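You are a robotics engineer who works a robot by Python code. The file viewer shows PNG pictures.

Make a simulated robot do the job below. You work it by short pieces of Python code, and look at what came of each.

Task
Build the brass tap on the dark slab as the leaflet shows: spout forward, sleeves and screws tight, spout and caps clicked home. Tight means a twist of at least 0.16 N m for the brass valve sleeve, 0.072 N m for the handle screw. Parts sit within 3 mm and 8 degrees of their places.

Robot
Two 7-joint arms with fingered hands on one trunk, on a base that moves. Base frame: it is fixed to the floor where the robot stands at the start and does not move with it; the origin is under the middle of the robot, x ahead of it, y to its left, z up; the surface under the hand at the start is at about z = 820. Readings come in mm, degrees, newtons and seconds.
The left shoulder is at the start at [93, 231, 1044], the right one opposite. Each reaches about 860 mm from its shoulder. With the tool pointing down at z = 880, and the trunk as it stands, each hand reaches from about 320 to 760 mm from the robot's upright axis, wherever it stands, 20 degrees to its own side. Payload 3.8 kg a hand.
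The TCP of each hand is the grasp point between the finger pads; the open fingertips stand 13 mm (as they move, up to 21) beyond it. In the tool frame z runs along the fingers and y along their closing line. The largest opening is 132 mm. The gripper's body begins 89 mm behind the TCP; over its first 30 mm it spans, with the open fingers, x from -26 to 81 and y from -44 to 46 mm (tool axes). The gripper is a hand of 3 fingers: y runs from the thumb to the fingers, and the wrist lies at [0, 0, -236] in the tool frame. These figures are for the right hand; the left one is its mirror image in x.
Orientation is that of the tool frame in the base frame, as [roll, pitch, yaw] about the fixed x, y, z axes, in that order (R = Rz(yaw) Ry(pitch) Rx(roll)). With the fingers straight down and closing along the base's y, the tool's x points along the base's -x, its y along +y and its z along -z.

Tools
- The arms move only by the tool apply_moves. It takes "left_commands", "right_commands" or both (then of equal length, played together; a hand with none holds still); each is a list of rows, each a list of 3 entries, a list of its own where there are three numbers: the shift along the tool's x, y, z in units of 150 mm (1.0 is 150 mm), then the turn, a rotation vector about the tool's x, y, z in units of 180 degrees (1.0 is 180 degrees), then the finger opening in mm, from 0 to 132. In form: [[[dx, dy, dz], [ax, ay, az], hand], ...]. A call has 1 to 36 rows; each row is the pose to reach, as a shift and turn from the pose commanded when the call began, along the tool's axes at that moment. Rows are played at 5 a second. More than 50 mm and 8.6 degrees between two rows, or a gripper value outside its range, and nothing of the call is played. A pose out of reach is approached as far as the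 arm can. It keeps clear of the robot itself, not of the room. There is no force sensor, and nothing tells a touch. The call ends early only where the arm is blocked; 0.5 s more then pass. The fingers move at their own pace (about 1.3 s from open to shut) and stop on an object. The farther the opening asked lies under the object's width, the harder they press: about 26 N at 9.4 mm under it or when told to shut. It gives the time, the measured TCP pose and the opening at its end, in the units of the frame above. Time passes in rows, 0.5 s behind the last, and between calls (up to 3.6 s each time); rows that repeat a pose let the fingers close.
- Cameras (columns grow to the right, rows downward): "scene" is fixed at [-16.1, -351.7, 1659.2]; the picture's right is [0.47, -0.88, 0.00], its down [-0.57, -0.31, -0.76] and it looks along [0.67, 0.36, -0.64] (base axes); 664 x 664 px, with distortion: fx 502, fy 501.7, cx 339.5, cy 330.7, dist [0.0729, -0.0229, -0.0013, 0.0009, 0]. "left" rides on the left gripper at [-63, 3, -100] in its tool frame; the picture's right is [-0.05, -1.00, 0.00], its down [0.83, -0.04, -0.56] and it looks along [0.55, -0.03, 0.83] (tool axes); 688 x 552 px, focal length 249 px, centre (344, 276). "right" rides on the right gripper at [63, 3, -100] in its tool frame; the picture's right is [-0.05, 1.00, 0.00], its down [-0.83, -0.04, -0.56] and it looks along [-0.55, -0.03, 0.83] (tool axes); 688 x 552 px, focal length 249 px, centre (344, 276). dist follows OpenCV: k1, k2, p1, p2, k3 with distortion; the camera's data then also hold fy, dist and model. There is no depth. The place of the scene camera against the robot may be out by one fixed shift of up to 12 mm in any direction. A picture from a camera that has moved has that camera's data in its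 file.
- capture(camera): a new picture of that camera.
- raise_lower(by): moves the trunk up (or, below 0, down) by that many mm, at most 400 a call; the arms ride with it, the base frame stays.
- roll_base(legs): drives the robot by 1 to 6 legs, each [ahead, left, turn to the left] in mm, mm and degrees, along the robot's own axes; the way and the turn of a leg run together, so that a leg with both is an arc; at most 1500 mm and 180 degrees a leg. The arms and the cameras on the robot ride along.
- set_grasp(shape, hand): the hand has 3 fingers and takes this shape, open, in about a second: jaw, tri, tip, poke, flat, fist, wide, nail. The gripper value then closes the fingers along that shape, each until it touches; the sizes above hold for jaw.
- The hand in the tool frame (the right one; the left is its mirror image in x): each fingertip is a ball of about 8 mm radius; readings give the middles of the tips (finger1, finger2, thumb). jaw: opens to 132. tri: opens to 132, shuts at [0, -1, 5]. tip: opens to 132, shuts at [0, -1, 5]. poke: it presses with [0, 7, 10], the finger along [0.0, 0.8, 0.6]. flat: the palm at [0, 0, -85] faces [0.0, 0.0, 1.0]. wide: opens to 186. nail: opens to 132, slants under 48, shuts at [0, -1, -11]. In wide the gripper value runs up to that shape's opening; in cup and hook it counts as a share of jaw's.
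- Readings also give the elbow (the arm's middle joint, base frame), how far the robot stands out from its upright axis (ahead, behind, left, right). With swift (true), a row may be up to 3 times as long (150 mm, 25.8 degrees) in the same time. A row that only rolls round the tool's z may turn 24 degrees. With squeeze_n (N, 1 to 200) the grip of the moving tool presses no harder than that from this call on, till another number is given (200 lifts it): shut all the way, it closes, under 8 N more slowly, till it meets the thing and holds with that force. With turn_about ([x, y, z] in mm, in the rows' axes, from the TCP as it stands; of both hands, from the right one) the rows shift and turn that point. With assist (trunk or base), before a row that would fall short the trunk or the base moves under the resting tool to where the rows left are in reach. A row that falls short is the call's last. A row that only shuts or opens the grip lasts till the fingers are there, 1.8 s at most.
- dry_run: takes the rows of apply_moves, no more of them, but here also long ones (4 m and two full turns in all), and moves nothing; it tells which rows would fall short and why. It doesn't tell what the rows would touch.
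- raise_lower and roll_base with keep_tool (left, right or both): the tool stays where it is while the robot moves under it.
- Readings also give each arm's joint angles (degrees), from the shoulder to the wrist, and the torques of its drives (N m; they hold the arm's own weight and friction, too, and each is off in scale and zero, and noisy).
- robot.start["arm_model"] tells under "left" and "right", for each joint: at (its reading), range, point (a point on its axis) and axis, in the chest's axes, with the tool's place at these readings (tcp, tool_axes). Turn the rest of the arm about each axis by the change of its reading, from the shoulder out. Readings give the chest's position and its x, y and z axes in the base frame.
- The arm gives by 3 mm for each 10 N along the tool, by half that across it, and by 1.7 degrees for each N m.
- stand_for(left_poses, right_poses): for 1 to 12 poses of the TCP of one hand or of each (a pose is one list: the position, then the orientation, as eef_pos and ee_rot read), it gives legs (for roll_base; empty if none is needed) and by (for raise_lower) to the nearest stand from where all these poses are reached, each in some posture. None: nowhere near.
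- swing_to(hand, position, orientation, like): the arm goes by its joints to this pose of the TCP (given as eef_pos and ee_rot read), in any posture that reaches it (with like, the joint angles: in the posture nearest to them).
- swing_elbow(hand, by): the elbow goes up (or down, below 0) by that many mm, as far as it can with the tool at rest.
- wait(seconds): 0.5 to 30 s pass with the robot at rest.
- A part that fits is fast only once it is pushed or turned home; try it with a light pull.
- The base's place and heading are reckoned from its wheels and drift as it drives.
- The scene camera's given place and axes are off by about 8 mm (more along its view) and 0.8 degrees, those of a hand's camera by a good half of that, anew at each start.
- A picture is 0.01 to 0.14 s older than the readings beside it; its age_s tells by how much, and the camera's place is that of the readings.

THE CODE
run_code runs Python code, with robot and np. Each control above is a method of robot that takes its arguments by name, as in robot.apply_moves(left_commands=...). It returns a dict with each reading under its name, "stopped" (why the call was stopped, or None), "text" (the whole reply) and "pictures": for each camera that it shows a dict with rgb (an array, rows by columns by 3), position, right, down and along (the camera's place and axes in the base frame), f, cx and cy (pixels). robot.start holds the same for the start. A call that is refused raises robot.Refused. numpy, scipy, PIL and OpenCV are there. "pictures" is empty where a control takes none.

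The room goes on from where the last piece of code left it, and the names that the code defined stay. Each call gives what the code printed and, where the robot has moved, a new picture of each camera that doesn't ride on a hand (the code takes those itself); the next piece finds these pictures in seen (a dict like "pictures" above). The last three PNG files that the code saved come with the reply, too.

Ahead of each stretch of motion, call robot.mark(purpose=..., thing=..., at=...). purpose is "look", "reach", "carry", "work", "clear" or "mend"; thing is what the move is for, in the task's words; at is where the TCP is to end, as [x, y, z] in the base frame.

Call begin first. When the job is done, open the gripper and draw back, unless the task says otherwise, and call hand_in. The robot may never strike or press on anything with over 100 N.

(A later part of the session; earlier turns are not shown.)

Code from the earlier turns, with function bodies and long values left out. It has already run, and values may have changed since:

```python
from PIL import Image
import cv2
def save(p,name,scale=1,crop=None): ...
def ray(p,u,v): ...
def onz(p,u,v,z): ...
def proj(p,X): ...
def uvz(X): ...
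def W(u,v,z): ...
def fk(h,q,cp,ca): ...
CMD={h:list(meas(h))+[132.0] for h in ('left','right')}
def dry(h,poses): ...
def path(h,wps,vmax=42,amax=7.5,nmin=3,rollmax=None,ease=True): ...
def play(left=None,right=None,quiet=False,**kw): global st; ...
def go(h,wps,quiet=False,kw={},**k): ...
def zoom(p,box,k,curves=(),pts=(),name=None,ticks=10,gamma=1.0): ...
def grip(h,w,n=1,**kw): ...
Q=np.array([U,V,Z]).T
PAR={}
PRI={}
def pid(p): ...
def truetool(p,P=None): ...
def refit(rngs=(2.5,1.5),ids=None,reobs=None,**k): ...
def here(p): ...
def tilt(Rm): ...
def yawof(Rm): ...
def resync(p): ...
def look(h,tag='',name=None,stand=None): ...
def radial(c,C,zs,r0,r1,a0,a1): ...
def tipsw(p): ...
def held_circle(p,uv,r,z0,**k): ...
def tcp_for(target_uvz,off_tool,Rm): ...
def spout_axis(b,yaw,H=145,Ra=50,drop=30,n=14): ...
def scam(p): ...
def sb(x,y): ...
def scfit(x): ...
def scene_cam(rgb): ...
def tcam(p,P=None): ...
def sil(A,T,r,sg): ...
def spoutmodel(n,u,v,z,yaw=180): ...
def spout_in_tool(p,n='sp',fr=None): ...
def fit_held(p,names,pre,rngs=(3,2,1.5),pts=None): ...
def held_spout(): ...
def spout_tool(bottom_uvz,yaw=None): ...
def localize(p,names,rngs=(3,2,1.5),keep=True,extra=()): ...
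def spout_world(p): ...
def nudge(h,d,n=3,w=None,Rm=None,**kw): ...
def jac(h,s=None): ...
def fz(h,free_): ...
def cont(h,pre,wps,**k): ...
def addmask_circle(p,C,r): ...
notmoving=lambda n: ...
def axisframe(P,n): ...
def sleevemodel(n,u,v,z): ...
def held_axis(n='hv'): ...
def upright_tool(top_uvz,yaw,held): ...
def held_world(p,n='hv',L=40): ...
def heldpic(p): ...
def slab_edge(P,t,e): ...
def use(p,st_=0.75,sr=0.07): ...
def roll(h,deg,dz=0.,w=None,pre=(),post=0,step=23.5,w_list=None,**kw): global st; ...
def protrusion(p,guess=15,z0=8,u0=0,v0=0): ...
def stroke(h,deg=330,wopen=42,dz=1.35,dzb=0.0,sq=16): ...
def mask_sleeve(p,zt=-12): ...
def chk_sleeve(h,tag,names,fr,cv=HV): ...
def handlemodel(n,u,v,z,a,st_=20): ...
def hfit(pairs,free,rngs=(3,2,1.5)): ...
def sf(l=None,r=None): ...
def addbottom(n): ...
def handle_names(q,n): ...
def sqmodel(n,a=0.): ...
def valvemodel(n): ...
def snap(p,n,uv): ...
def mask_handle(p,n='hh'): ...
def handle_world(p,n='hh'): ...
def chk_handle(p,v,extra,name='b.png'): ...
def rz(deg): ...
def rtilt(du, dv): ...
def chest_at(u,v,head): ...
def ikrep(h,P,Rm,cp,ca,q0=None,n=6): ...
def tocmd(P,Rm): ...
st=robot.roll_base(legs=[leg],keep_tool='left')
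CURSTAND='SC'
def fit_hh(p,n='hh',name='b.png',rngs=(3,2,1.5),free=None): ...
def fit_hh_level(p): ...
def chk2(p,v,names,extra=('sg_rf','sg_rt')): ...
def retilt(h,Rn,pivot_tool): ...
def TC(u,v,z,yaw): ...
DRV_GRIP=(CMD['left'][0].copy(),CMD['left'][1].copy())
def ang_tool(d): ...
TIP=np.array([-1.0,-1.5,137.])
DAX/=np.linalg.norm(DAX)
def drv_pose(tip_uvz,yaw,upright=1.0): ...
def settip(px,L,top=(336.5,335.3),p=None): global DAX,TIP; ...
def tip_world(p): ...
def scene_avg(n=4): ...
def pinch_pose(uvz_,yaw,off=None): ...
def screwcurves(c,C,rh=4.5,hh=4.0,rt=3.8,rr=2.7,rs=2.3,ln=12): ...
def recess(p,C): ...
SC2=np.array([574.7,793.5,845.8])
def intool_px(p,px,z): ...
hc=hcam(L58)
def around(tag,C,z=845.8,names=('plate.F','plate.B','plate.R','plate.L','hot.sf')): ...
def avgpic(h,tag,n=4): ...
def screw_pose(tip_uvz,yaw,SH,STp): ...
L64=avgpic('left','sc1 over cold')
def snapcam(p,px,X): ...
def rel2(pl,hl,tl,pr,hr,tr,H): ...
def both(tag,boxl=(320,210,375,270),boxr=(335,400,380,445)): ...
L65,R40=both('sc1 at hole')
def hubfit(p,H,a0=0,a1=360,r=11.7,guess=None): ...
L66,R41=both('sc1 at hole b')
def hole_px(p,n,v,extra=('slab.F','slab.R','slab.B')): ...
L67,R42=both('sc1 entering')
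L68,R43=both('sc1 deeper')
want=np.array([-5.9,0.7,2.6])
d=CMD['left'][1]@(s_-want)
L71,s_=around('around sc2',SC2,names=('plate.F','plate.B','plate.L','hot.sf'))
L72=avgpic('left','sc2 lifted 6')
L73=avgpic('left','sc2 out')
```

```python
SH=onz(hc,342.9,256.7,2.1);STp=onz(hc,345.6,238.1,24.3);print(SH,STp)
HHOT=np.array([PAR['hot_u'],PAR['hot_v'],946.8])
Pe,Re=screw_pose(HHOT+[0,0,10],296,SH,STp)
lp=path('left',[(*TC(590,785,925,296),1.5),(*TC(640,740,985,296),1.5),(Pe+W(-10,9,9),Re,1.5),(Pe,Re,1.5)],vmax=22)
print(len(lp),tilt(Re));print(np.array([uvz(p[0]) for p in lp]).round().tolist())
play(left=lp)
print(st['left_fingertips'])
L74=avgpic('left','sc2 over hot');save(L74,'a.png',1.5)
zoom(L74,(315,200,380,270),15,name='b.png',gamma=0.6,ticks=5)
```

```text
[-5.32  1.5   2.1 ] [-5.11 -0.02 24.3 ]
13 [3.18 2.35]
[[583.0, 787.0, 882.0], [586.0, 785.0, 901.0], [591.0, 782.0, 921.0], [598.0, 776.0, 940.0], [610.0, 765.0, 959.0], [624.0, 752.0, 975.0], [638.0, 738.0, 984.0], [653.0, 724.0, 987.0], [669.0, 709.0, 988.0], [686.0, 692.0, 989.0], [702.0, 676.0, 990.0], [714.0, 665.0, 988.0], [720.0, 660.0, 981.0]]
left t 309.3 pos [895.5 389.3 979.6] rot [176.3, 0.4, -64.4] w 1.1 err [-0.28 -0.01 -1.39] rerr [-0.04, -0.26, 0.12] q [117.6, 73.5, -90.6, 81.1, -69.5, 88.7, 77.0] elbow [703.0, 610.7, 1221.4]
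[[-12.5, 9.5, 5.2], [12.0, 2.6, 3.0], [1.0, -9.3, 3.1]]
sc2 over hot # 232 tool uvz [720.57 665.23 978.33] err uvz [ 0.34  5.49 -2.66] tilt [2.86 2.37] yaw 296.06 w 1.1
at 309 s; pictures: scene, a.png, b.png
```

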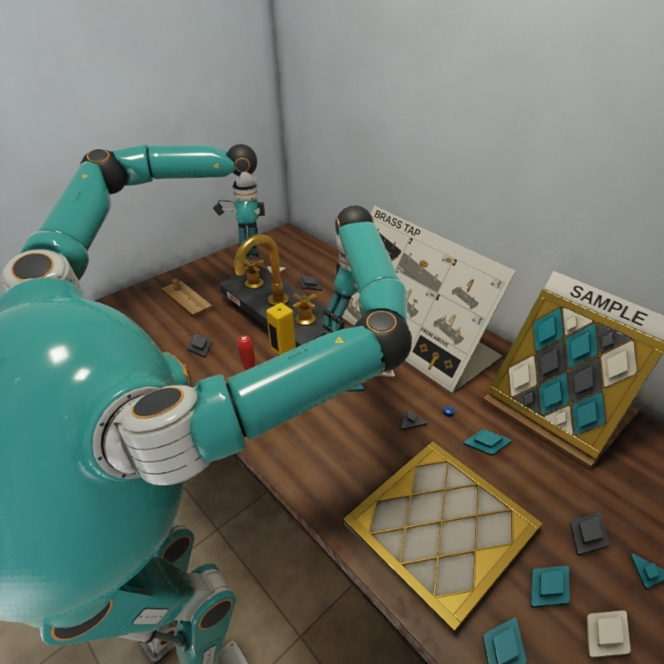

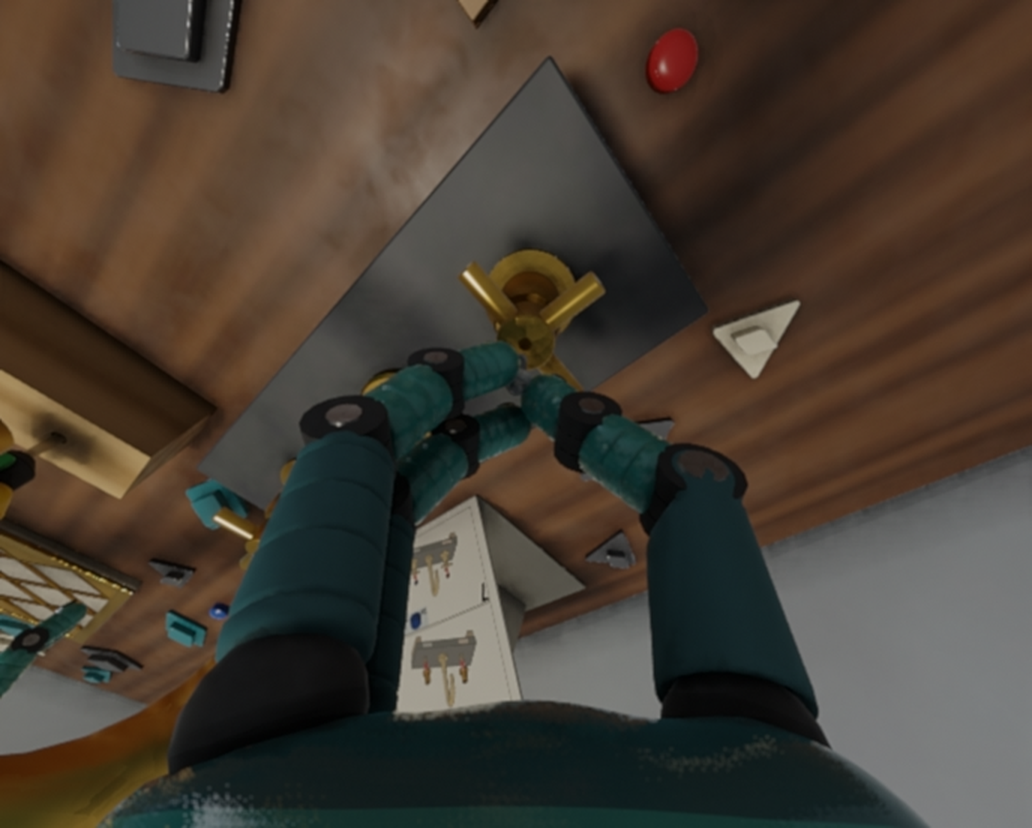

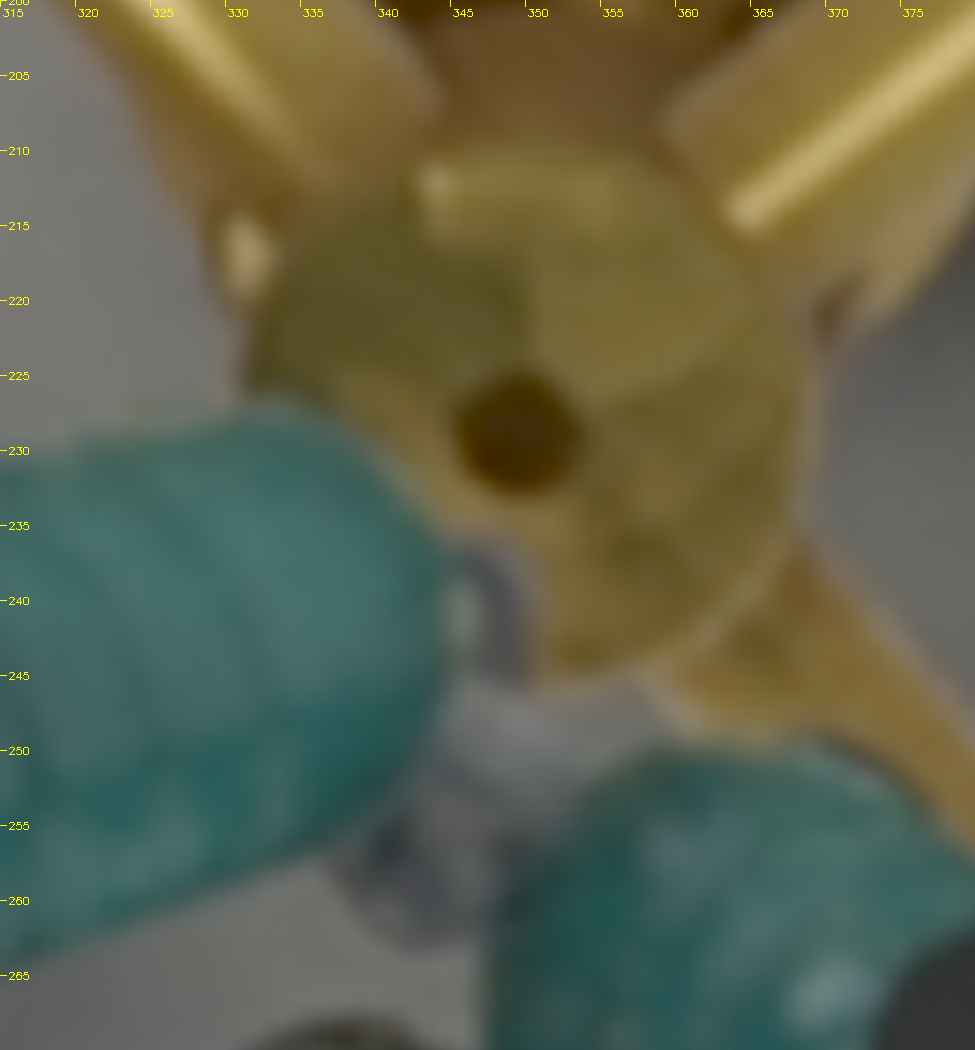

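```python
def zfrom(p,v,extra):
    i=pid(p);use(p)
    for k in range(6): PAR[f'n{i}_{k}']=0;PRI[f'n{i}_{k}']=(0,(1.5 if k<3 else 0.07))
    localize(p,[v+'.sf']+extra,keep=False);return here(p)[0]
sv=PAR['hot_z'];PAR['hot_z']=PAR['cold_z']=942.0
for ex1,ex2 in (([],[]),(['slab.F','slab.B','slab.R'],['slab.F','slab.B','slab.L'])):
    print(zfrom(L64,'cold',ex1),zfrom(L74,'hot',ex2))
from numpy import array
def fkz(p): 
    return uvz(fk(p['hand'],p['q'],*p['chest'])[0])
for p in (L64,L65,L66,L67,L68,L74): print(p['tag'],'cmd',round(p['cmd'][0][2],1),'read',p['tcp'][2],'cam',round(p['T0'][0][2],1),'fk',round(fkz(p)[2],1))
```

```text
loc (9.6, 35, 0) [ 0.64 -1.63 -0.82 -0.01 -0.    0.  ] cold.sf:0.10/0.20(35)
loc (9.7, 32, 1) [-1.96 -2.3   0.04 -0.01  0.01  0.  ] hot.sf:0.02/0.14(32)
[720.97 443.87 983.01] [719.5  662.4  978.37]
loc (27.8, 108, 0) [ 0.33 -1.64 -1.14 -0.05  0.05  0.08] cold.sf:0.15/0.36(33) slab.F:0.03/0.05(25) slab.B:0.09/0.11(33) slab.R:-0.02/0.10(17)
loc (46.5, 139, 0) [-1.39 -0.93  0.87  0.01  0.02 -0.06] hot.sf:0.43/0.72(22) slab.F:0.09/0.22(56) slab.B:0.04/0.15(10) slab.L:0.08/0.16(51)
[720.68 443.76 982.69] [719.58 663.89 979.2 ]
sc1 over cold cmd 982.8 read 983.8 cam 983.8 fk 983.6
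sc1 at hole cmd 973.0 read 973.6 cam 972.2 fk 972.8
sc1 at hole b cmd 971.4 read 972.0 cam 972.0 fk 972.1
sc1 entering cmd 967.2 read 968.0 cam 968.3 fk 968.2
sc1 deeper cmd 963.2 read 964.1 cam 962.9 fk 963.7
sc2 over hot cmd 981.0 read 979.6 cam 978.3 fk 980.4
at 309 s; pictures: none, as the robot has not moved
```

```python
def tipoff(p,tip_px,hole_px_,ztip,hgt):
    T,Rm=truetool(p);t=Q.T@Rm@onz(hc,*tip_px,ztip);o=Q.T@Rm@np.array(hc['position']);w=Q.T@Rm@ray(hc,*hole_px_)[1]
    hole_=o+w*((t[2]-hgt)-o[2])/w[2];return t-hole_
print('check cold',tipoff(L64,(346.3,237.0),(349.2,225.0),24.86,12.47))
for zt,hg in ((24.9,9.0),(24.2,9.7),(23.6,10.3)): print(zt,tipoff(L74,(347.4,239.2),(349.6,228.9),zt,hg))
SH=onz(hc,343.6,257.2,2.0);STp=onz(hc,347.4,239.2,24.2);T,Rm=truetool(L74);a=Q.T@Rm@(SH-STp);print('lean',np.degrees(a[:2]/a[2]))
```

```text
check cold [ 1.27 -1.98 12.47]
24.9 [ 1.39 -2.38  9.  ]
24.2 [ 1.17 -2.14  9.7 ]
23.6 [ 0.99 -1.93 10.3 ]
lean [-2.24 -0.63]
at 309 s; pictures: none, as the robot has not moved
```

```python
Rn=rtilt(1.8,0.5)@CMD['left'][1]
d=retilt('left',Rn,STp)+[-1.2,2.15,-5.5];print(d)
nudge('left',d,n=7,Rm=Rn)
L75=avgpic('left','sc2 at hole');print(st['left_fingertips'],round(fkz(L75)[2],1),zfrom(L75,'hot',['slab.F','slab.B','slab.L']))
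zoom(L75,(315,200,380,270),15,name='b.png',gamma=0.6,ticks=5)
```

```text
[-0.44  2.36 -5.6 ]
left t 310.7 pos [896.9 391.2 976.1] rot [174.4, 1.2, -64.5] w 1.1 err [ 0.77 -0.49  0.71] rerr [-0.25, -0.06, 0.05] q [116.9, 72.7, -90.6, 78.8, -68.3, 89.9, 75.4] elbow [707.4, 607.1, 1217.6]
sc2 at hole # 233 tool uvz [718.83 667.77 975.77] err uvz [-0.96  5.67  0.38] tilt [4.79 3.07] yaw 296.08 w 1.1
loc (42.9, 151, 1) [-0.65 -0.85 -0.31  0.    0.01 -0.03] hot.sf:0.47/0.68(23) slab.F:-0.01/0.28(56) slab.B:-0.00/0.06(22) slab.L:0.07/0.10(50)
[[-12.5, 9.5, 5.2], [12.0, 2.6, 3.0], [1.0, -9.3, 3.1]] 976.9 [718.5  666.75 975.46]
at 311 s; pictures: scene, b.png
```

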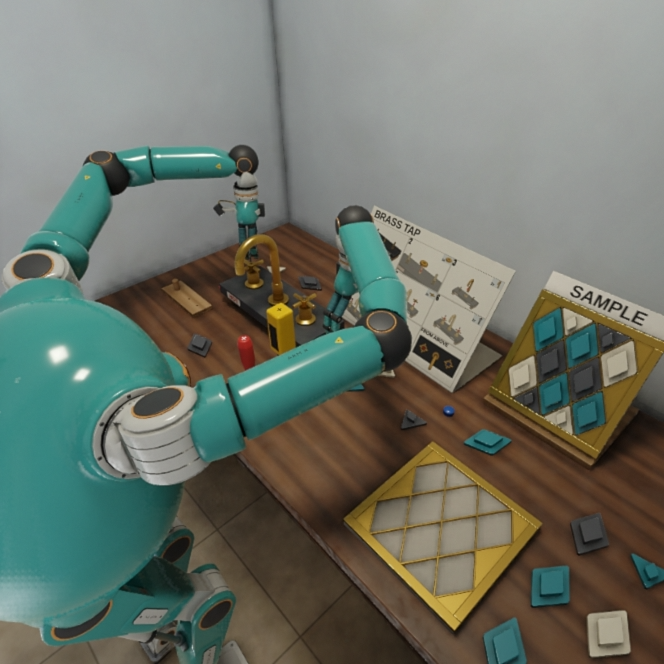

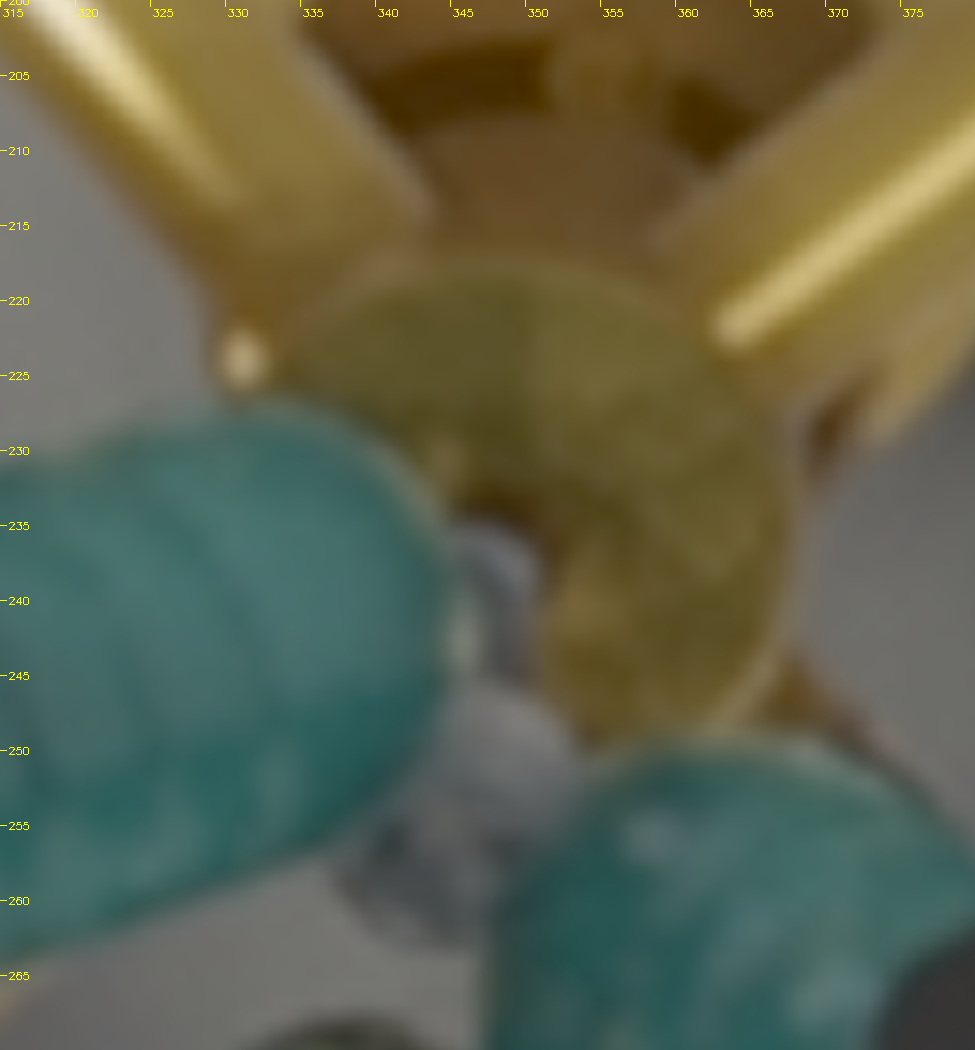

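```python
def register(pa,pb,box,mask_r=None):
    """shift of the handle between two left pictures (template of the near spokes and hub arc)"""
    x0,y0,x1,y1=box
    def g(p): 
        a=np.asarray(p['rgb']).astype(np.float32);f=a[...,0]-a[...,2];return cv2.resize(f,None,fx=4,fy=4,interpolation=cv2.INTER_CUBIC)
    A=g(pa)[y0*4:y1*4,x0*4:x1*4];B=g(pb)[(y0-8)*4:(y1+16)*4,(x0-8)*4:(x1+8)*4]
    r=cv2.matchTemplate(B,A,cv2.TM_CCOEFF_NORMED);_,mx,_,loc=cv2.minMaxLoc(r);return np.array([loc[0]/4-8,loc[1]/4-8]),round(mx,2)
print(register(L74,L75,(305,185,395,217)))
e=tipoff(L75,(347.4,239.1),(348.6,236.5),24.2,6.1);print(e)
nudge('left',(-e[0]*0.9,-e[1]*0.9,-3.6),n=6)
L76=avgpic('left','sc2 at hole b');print(st['left_fingertips'],round(fkz(L76)[2],1),zfrom(L76,'hot',['slab.F','slab.B','slab.L']))
print(register(L75,L76,(305,192,395,224)))
zoom(L76,(315,200,380,270),15,name='b.png',gamma=0.6,ticks=5)
```

```text
(array([0.  , 7.75]), 0.97)
[-0.89  0.5   6.1 ]
left t 312.2 pos [895.9 391.4 971.8] rot [174.4, 1.2, -64.5] w 1.1 err [-0.85  0.4   0.01] rerr [-0.25, -0.06, 0.05] q [116.5, 72.6, -90.7, 78.8, -68.4, 89.4, 75.5] elbow [706.8, 605.1, 1214.2]
sc2 at hole b # 234 tool uvz [718.81 666.86 971.25] err uvz [-1.78  5.21 -0.54] tilt [4.68 3.1 ] yaw 296.19 w 1.1
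loc (42.4, 149, 1) [-0.18 -0.94  0.18  0.    0.   -0.09] hot.sf:0.10/0.47(20) slab.F:-0.07/0.36(55) slab.B:0.01/0.09(24) slab.L:0.06/0.09(50)
[[-12.5, 9.5, 5.2], [12.0, 2.6, 3.0], [1.0, -9.3, 3.1]] 972.7 [718.95 665.92 971.43]
(array([-0.25,  0.75]), 0.99)
at 312 s; pictures: scene, b.png
```

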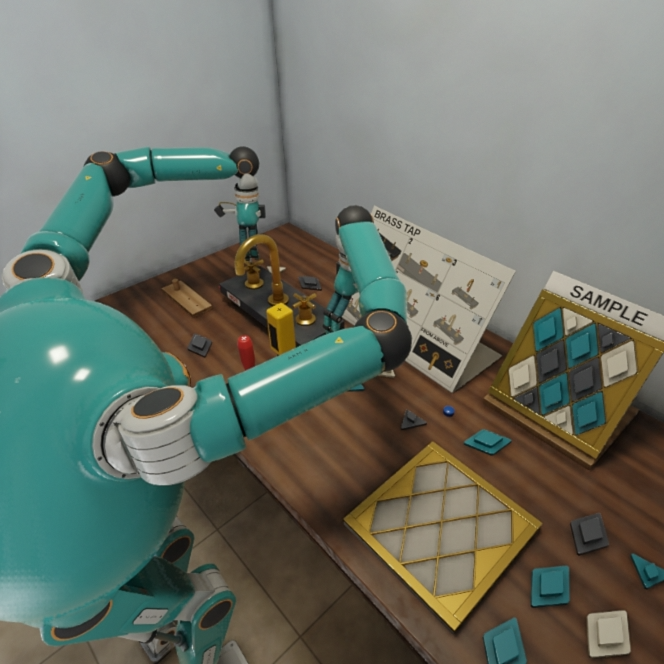

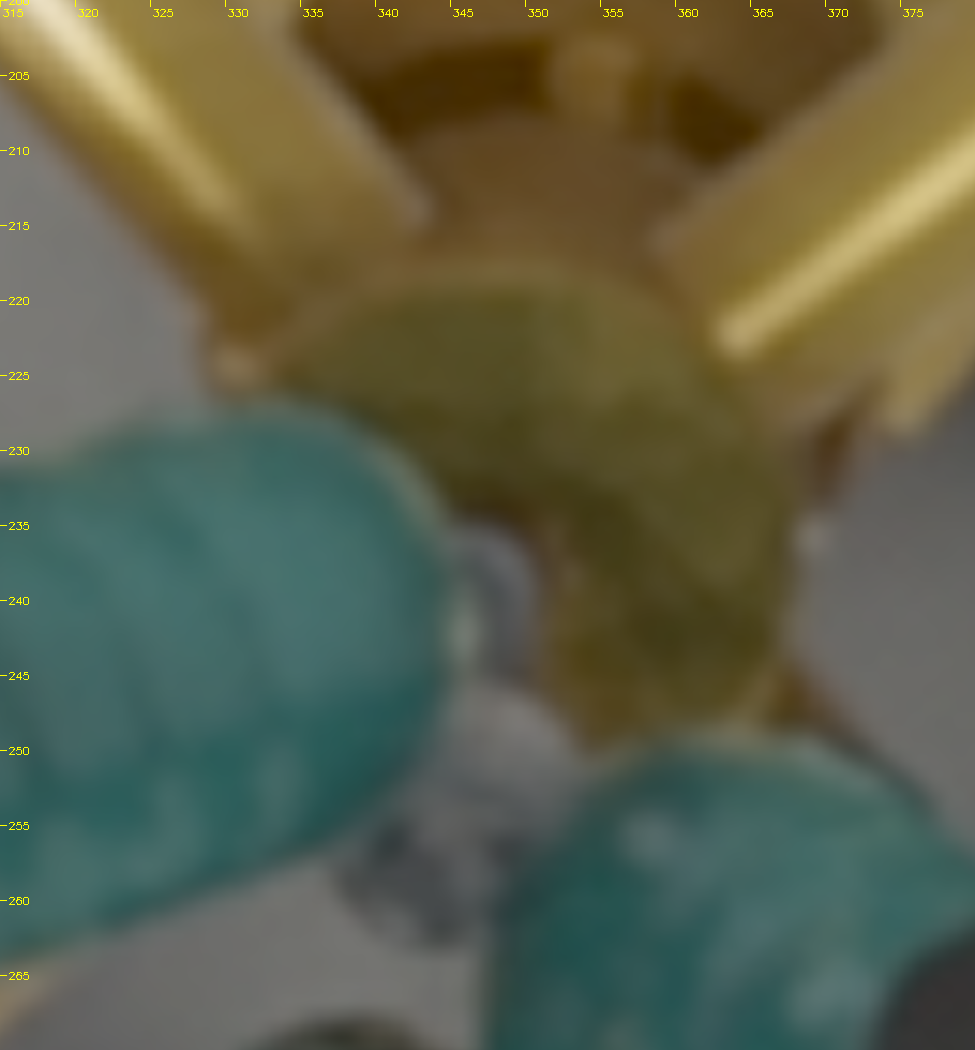

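```python
e=tipoff(L76,(347.3,238.8),(348.2,237.7),24.2,2.0);print(e)
P,Rm,w=CMD['left'];d1=W(-e[0]*0.8,-e[1]*0.8,0)
play(left=[(P+d1*0.6+[0,0,-0.3],Rm,w),(P+d1+[0,0,-1.0],Rm,w),(P+d1+[0,0,-2.0],Rm,w),(P+d1+[0,0,-3.0],Rm,w),(P+d1+[0,0,-4.0],Rm,w),(P+d1+[0,0,-5.0],Rm,w)])
L77=avgpic('left','sc2 entering');print(st['left_fingertips'],round(fkz(L77)[2],1),zfrom(L77,'hot',['slab.F','slab.B','slab.L']))
print(register(L76,L77,(305,192,395,224)))
zoom(L77,(315,200,380,270),15,name='b.png',gamma=0.6,ticks=5)
```

```text
[-0.37 -0.15  2.  ]
left t 313.9 pos [897.5 391.9 968.2] rot [174.4, 1.2, -64.5] w 1.0 err [0.43 0.88 1.41] rerr [-0.25, -0.06, 0.05] q [116.0, 72.5, -90.7, 79.0, -68.6, 88.9, 75.6] elbow [707.6, 606.9, 1210.2]
sc2 entering # 235 tool uvz [719.03 667.62 966.72] err uvz [-1.86  5.84 -0.07] tilt [4.7  3.07] yaw 296.16 w 1.0
loc (47.2, 151, 1) [-0.49 -1.68  0.08 -0.    0.01 -0.08] hot.sf:0.45/0.60(23) slab.F:-0.04/0.39(56) slab.B:0.02/0.06(24) slab.L:0.06/0.08(48)
[[-11.8, 8.0, 4.7], [12.0, 2.6, 3.0], [-0.1, -9.4, 4.4]] 967.9 [719.14 665.87 966.81]
(array([-0.75,  3.25]), 0.99)
at 314 s; pictures: scene, b.png
```

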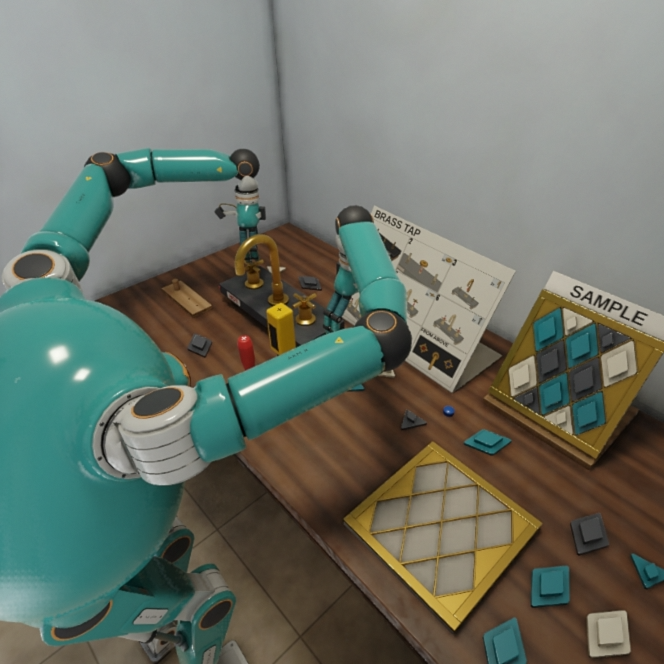

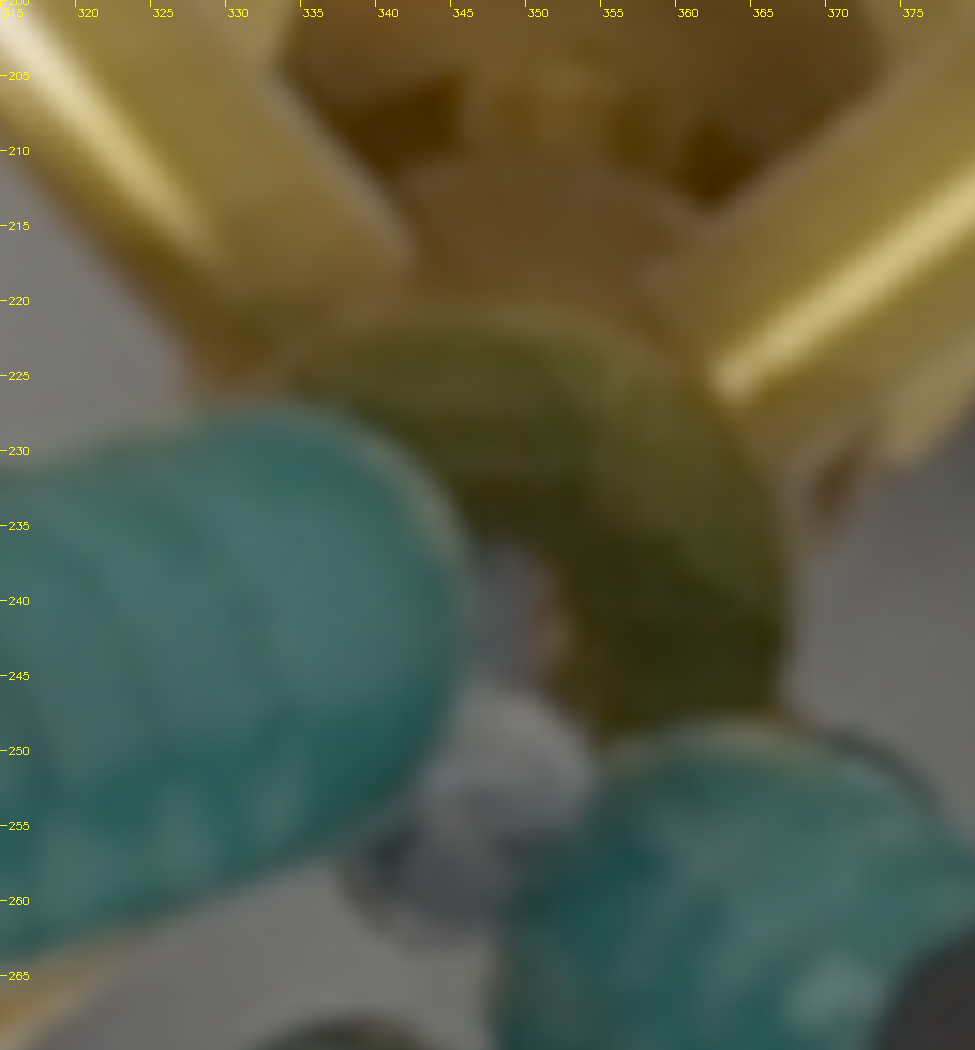

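```python
nudge('left',(0,0,-5.0),n=5)
L78=avgpic('left','sc2 deeper');print(st['left_fingertips'],round(fkz(L78)[2],1))
zoom(L78,(315,205,380,275),15,name='b.png',gamma=0.6,ticks=5)
```

```text
left t 315.0 pos [897.9 392.  962.5] rot [174.4, 1.2, -64.5] w 1.1 err [0.83 0.98 0.71] rerr [-0.25, -0.06, 0.05] q [115.5, 72.4, -90.8, 79.0, -68.8, 88.3, 75.4] elbow [707.2, 605.6, 1209.1]
sc2 deeper # 236 tool uvz [720.73 666.78 962.22] err uvz [-0.16  5.    0.43] tilt [4.76 3.12] yaw 296.11 w 1.1
[[-12.4, 8.4, 4.8], [12.0, 5.6, 4.5], [-0.1, -9.4, 4.4]] 962.9
at 315 s; pictures: scene, b.png
```

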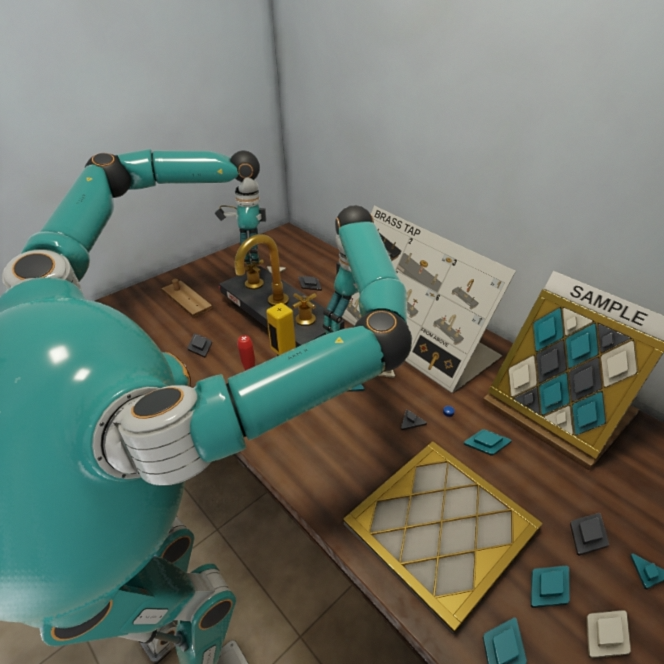

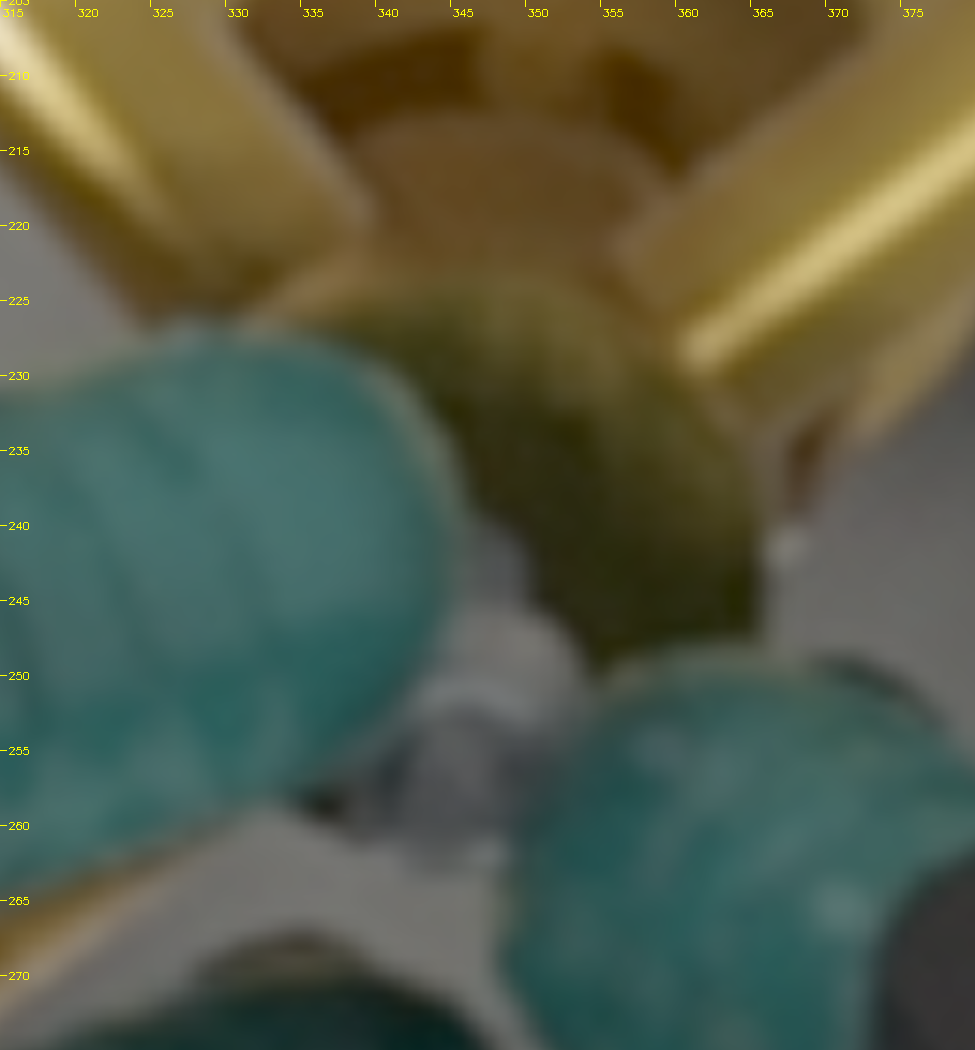

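```python
p0=avgpic('left','L79')
print(CMD['left'][0],Q.T@CMD['left'][0],CMD['left'][2], st['left_joint torques'],st['left_fingertips'])
free_=np.array(st['left_joint torques'])
robot.mark(purpose='carry',thing='handle screw into the hot handle',at=[float(x) for x in CMD['left'][0]+W(0,0,-1.5)])
nudge('left',(0,0,-1.5),n=4)
print(fz('left',free_),st['left_fingertips'])
p1=avgpic('left','L80')
i1=zoom(p0,(310,200,385,290),9,gamma=0.6,ticks=10);i2=zoom(p1,(310,200,385,290),9,gamma=0.6,ticks=10)
Image.fromarray(np.hstack([i1,i2])).save('a.png')
```

```text
L79 # 237 tool uvz [720.73 666.78 962.22] err uvz [-0.16  5.    0.43] tilt [4.76 3.12] yaw 296.11 w 1.1
[897.07 391.02 961.79] [720.89 661.78 961.79] 1.5 [10.73, 1.92, 5.04, -1.49, 0.1, 0.05, -0.03] [[-12.4, 8.4, 4.8], [12.0, 5.6, 4.5], [-0.1, -9.4, 4.4]]
left t 315.9 pos [897.7 391.6 962. ] rot [174.4, 1.2, -64.5] w 0.7 err [0.63 0.58 1.71] rerr [-0.25, -0.06, 0.05] q [115.4, 72.4, -90.8, 79.2, -68.8, 88.2, 75.6] elbow [707.2, 605.6, 1209.1]
-0.3028614910416127 [[-12.4, 8.4, 4.8], [12.0, 5.6, 4.5], [-0.1, -9.4, 4.4]]
L80 # 238 tool uvz [720.7  666.76 960.87] err uvz [-0.19  4.98  0.58] tilt [4.67 3.24] yaw 296.2 w 0.7
at 316 s; pictures: scene, a.png
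```

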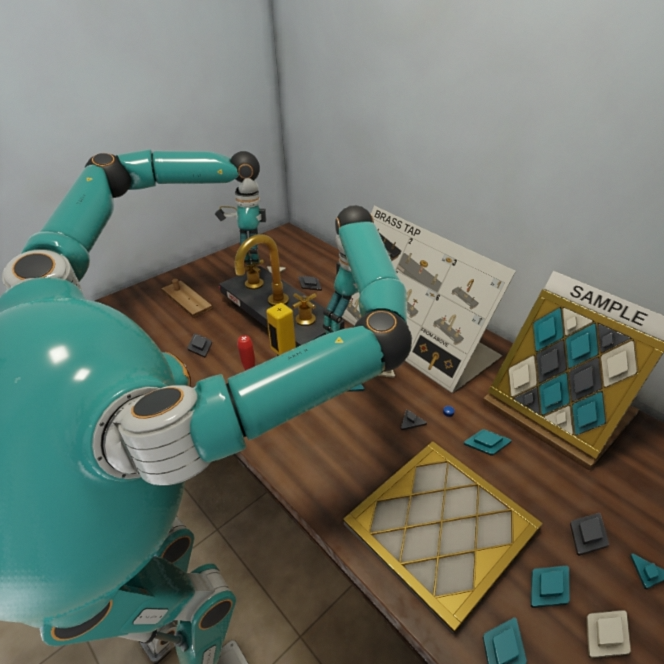

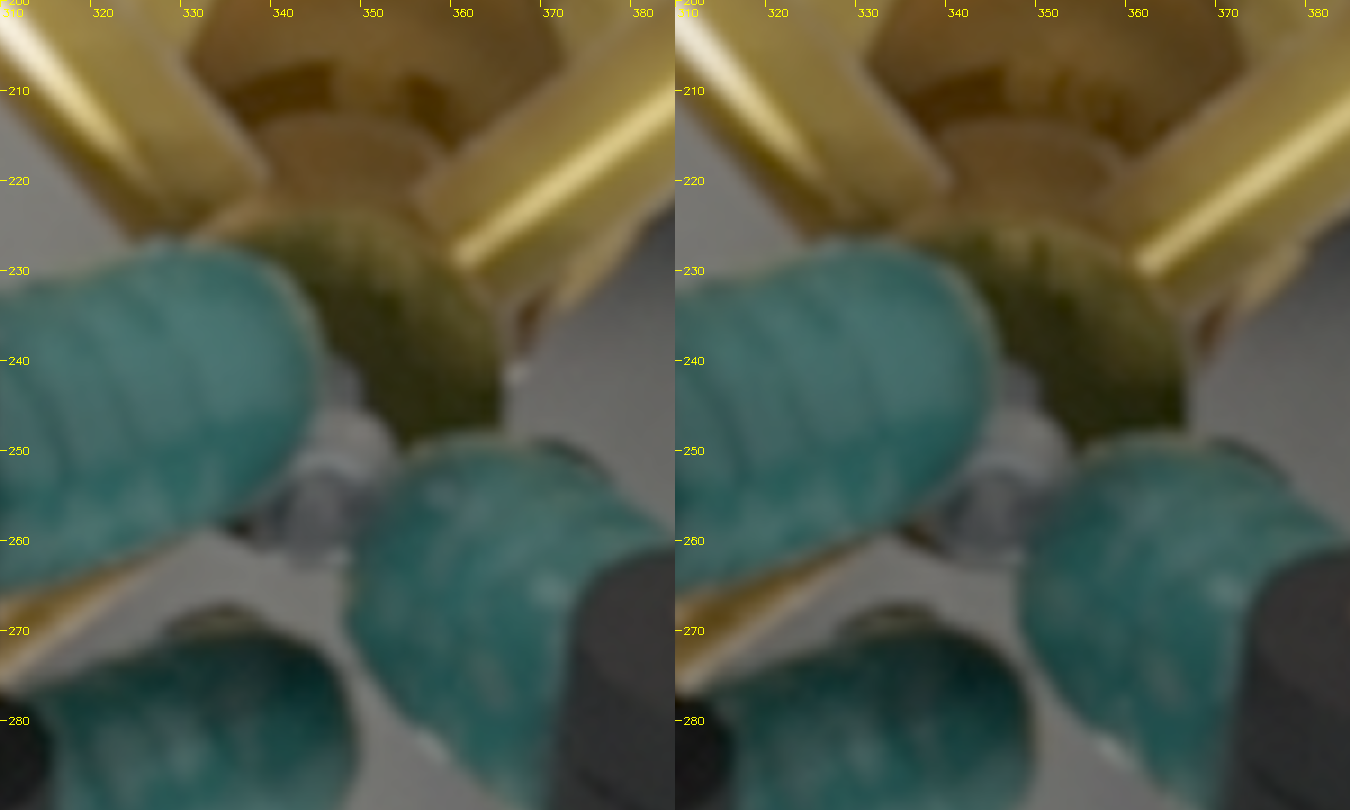

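```python
robot.mark(purpose='clear',thing='handle screw in the hot handle',at=[float(x) for x in CMD['left'][0]])
grip('left',20)
p2=avgpic('left','L81')
i1=zoom(p1,(310,200,385,290),9,gamma=0.6,ticks=10);i2=zoom(p2,(310,200,385,290),9,gamma=0.6,ticks=10)
Image.fromarray(np.hstack([i1,i2])).save('a.png');print(st['left_fingertips'])
```

```text
left t 317.1 pos [897.1 390.8 960.4] rot [174.4, 1.2, -64.5] w 18.7 err [ 0.03 -0.22  0.11] rerr [-0.25, -0.06, 0.05] q [115.3, 72.4, -90.8, 79.3, -68.9, 88.1, 75.6] elbow [707.2, 605.6, 1209.1]
L81 # 239 tool uvz [719.33 667.57 960.33] err uvz [-1.56  5.79  0.03] tilt [4.77 3.03] yaw 296.22 w 18.7
[[-11.8, 18.9, 5.1], [12.1, 16.4, 4.4], [-0.1, -19.9, 3.5]]
at 317 s; pictures: scene, a.png
```

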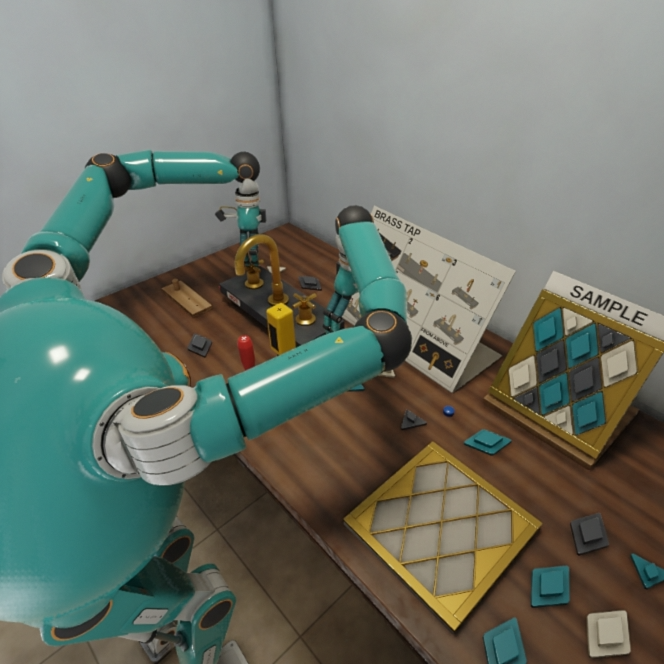

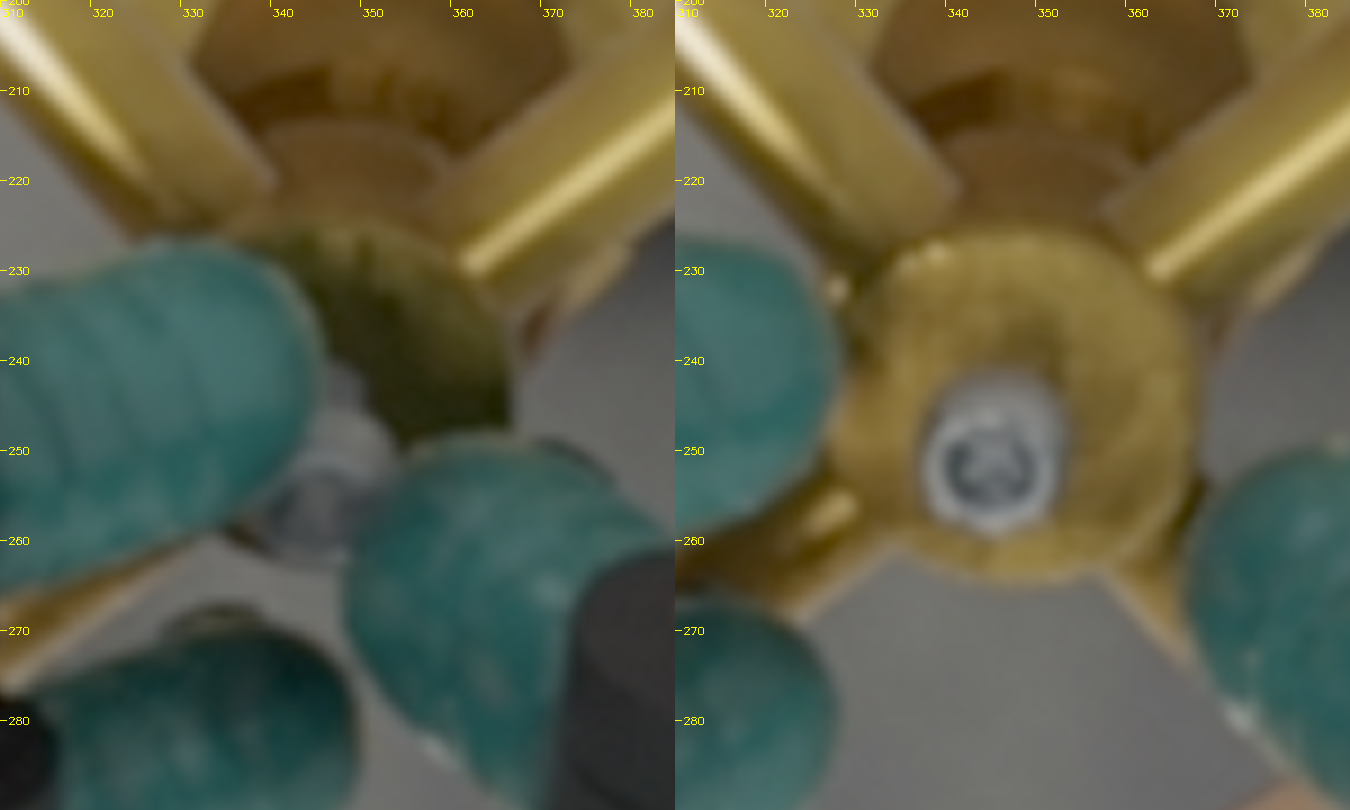

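```python
print(DRV_GRIP, CURSTAND)
print('right elbow',uvz(st['right_elbow']),'left elbow',uvz(st['left_elbow']))
print(st['right_joint angles'],st["left joints allow a turn about the tool's z of"])
print(TIP,DAX)
# hot screw head position from this picture
for z in (952,953,954,955): print(z, uvz(onz(tcam(p2),345.0,252.3,z)))
```

```text
(array([569.93, 168.34, 970.42]), array([[ 0.57, -0.82, -0.03],
       [-0.82, -0.57, -0.  ],
       [-0.02,  0.02, -1.  ]])) SC
right elbow [ 536.45   41.41 1162.  ] left elbow [ 471.51  802.85 1209.1 ]
[109.8, 44.2, -67.6, 79.5, 93.8, -97.9, -120.7] [250.0, -100.0]
[  1.91  -1.3  145.  ] [-0.01  0.02 -1.  ]
952 [458.15 866.33 952.  ]
953 [457.71 866.61 953.  ]
954 [457.28 866.88 954.  ]
955 [456.84 867.16 955.  ]
at 317 s; pictures: none, as the robot has not moved
```

```python
print('hot screw',onz(tcam(p2),345.0,252.3,954),'hub',onz(tcam(p2),347.5,245.3,946.8))
P0,R0,w0=CMD['left']
Pg,Rg=DRV_GRIP
wps=[(P0+W(0,0,28),R0,22),(*TC(660,690,1035,297),40),(*TC(545,640,1065,299),52),(*TC(485,540,1076,301),52),(*TC(478,420,1078,303),52),(Pg+W(0,0,88),Rg,52),(Pg+W(0,0,62),Rg,52)]
pl=path('left',wps,vmax=42)
print(len(pl));print(dry('left',pl)[:600])
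for P,Rm,w in pl: print(np.round(Q.T@P),round(yawof(Rm)),round(w))
```

```text
hot screw [714.59 670.78 954.  ] hub [714.61 671.69 946.8 ]
17
every row is in reach
left fingertips at the last pose, as now bent (base frame): [[549.0, 167.0, 1029.0], [563.0, 148.0, 1028.0], [586.0, 178.0, 1029.0]]
[721. 662. 978.] 295 21
[ 715.  666. 1002.] 296 25
[ 682.  683. 1025.] 296 35
[ 651.  682. 1039.] 297 42
[ 618.  669. 1050.] 297 47
[ 582.  654. 1058.] 298 50
[ 549.  638. 1064.] 298 52
[ 523.  617. 1069.] 299 52
[ 502.  583. 1073.] 300 52
[ 487.  546. 1076.] 300 52
[ 479.  512. 1077.] 301 52
[ 476.  475. 1077.] 302 52
[ 476.  436. 1078.] 302 52
[ 478.  397. 1077.] 303 52
[ 483.  354. 1067.] 304 52
[ 484.  345. 1051.] 304 52
[ 484.  345. 1032.] 304 52
at 317 s; pictures: scene
```

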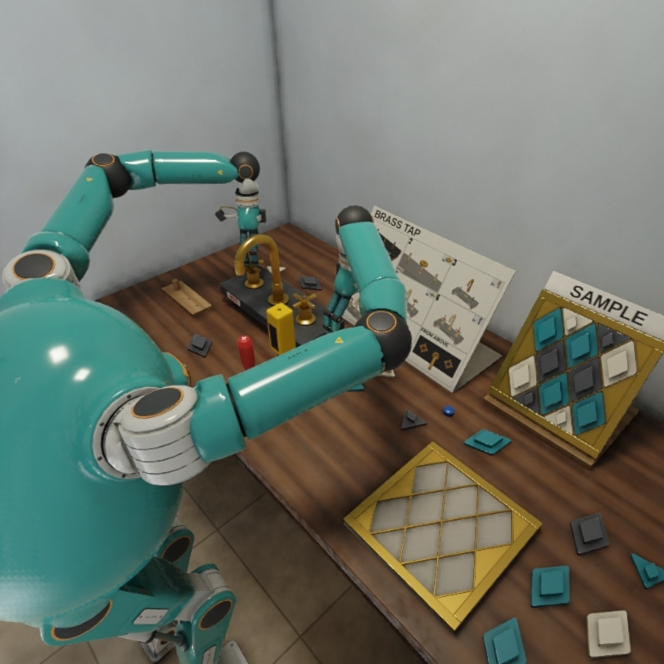

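```python
robot.mark(purpose='reach',thing='red screwdriver',at=[float(x) for x in Pg])
play(left=pl)
p3=avgpic('left','L82')
Image.fromarray(zoom(p3,(240,120,450,330),4,gamma=0.7,ticks=20)).save('a.png')
print(proj(tcam(p3),np.array([481.2,343.9,1016.])) if True else '')
```

```text
left t 321.0 pos [ 570.3  169.9 1034.2] rot [178.5, 0.9, -55.5] w 51.0 err [0.37 1.56 1.78] rerr [-0.02, 0.07, 0.02] q [140.4, 45.5, -85.8, 115.8, -58.1, 77.7, 150.2] elbow [684.4, 445.0, 1314.7]
L82 # 240 tool uvz [ 485.88  348.03 1033.09] err uvz [1.8  3.31 0.67] tilt [1.46 0.64] yaw 304.91 w 51.0
[[335.06 249.58]]
at 321 s; pictures: scene, a.png
```

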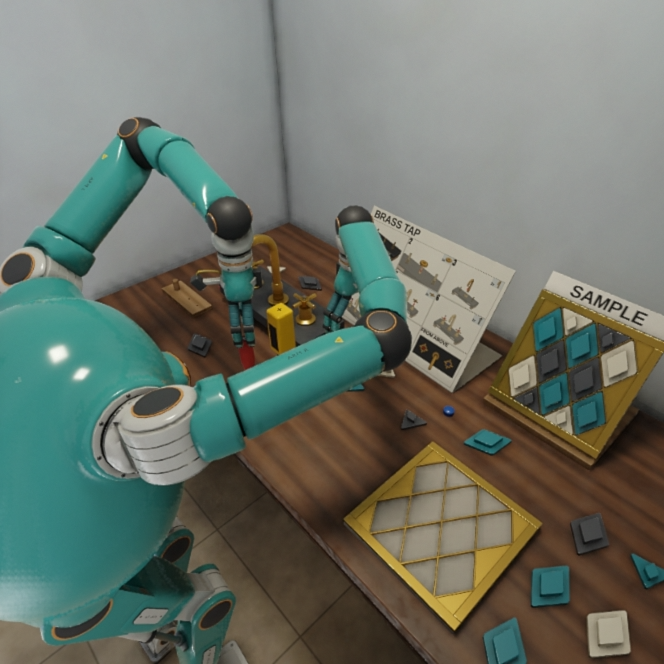

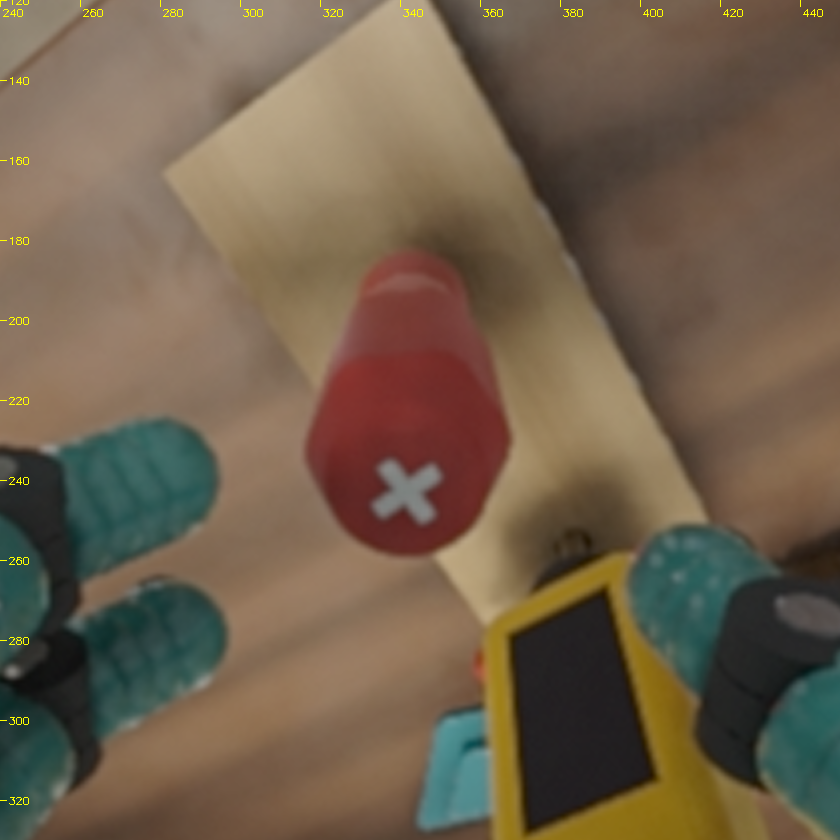

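```python
c=tcam(p3)
for z in (1014,1016,1018): print(onz(c,341.6,243.0,z))
# silhouette widest point of the handle
for z in (1000,1003,1006): print(z,onz(c,316.5,232,z),onz(c,367.5,230,z),(onz(c,316.5,232,z)+onz(c,367.5,230,z))/2)
T,Rm=here(p3);print(T,(Q.T@Rm).round(3))
top=onz(c,341.6,243.0,1016);print('top in tool',(Q.T@Rm).T@(top-T))
hole=np.array([481.2,343.9,890]);ax=(top-hole)/np.linalg.norm(top-hole);mid=hole+ax*(966-890)/ax[2];print('axis at z 966',mid,np.degrees(ax[:2]))
Tg=T+(Q.T@(Pg-np.array(st['left_eef_pos'])));print('grip TCP true',Tg,'axis in tool at grip',(Q.T@Rm).T@(mid-Tg))
```

```text
[ 480.54  348.62 1014.  ]
[ 479.78  349.19 1016.  ]
[ 479.02  349.76 1018.  ]
1000 [ 471.65  335.79 1000.  ] [ 487.02  362.44 1000.  ] [ 479.34  349.11 1000.  ]
1003 [ 470.81  336.83 1003.  ] [ 485.85  362.91 1003.  ] [ 478.33  349.87 1003.  ]
1006 [ 469.97  337.88 1006.  ] [ 484.68  363.39 1006.  ] [ 477.33  350.63 1006.  ]
[ 485.88  348.03 1033.09] [[ 0.81 -0.59 -0.03]
 [-0.59 -0.81 -0.01]
 [-0.01  0.02 -1.  ]]
top in tool [-5.37  2.24 17.23]
axis at z 966 [480.34 347.09 966.  ] [-0.65  2.4 ]
grip TCP true [486.03 346.43 969.31] axis in tool at grip [-4.94  2.74  3.45]
at 321 s; pictures: none, as the robot has not moved
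```

```python
Pg2=Pg+W(-3.6,1.3,0)
robot.mark(purpose='reach',thing='red screwdriver',at=[float(x) for x in Pg2])
go('left',[(Pg2+W(0,0,45),Rg,52),(Pg2,Rg,50)],vmax=14)
p4=avgpic('left','L83',2)
Image.fromarray(zoom(p4,(220,150,470,400),3.5,gamma=0.7,ticks=20)).save('a.png')
print(onz(hc,336.5,335.3,-45.5))
```

```text
left t 322.3 pos [567.  170.1 972.3] rot [178.6, 0.8, -55.7] w 50.1 err [ 0.05 -0.64  1.88] rerr [-0.05, -0.07, -0.18] q [135.7, 43.0, -90.1, 120.2, -66.1, 71.3, 154.5] elbow [695.3, 433.9, 1290.1]
L83 # 241 tool uvz [481.76 349.66 971.48] err uvz [1.28 3.64 1.06] tilt [1.33 0.61] yaw 304.95 w 50.1
[ -0.49   3.39 -45.5 ]
at 322 s; pictures: scene, a.png
```

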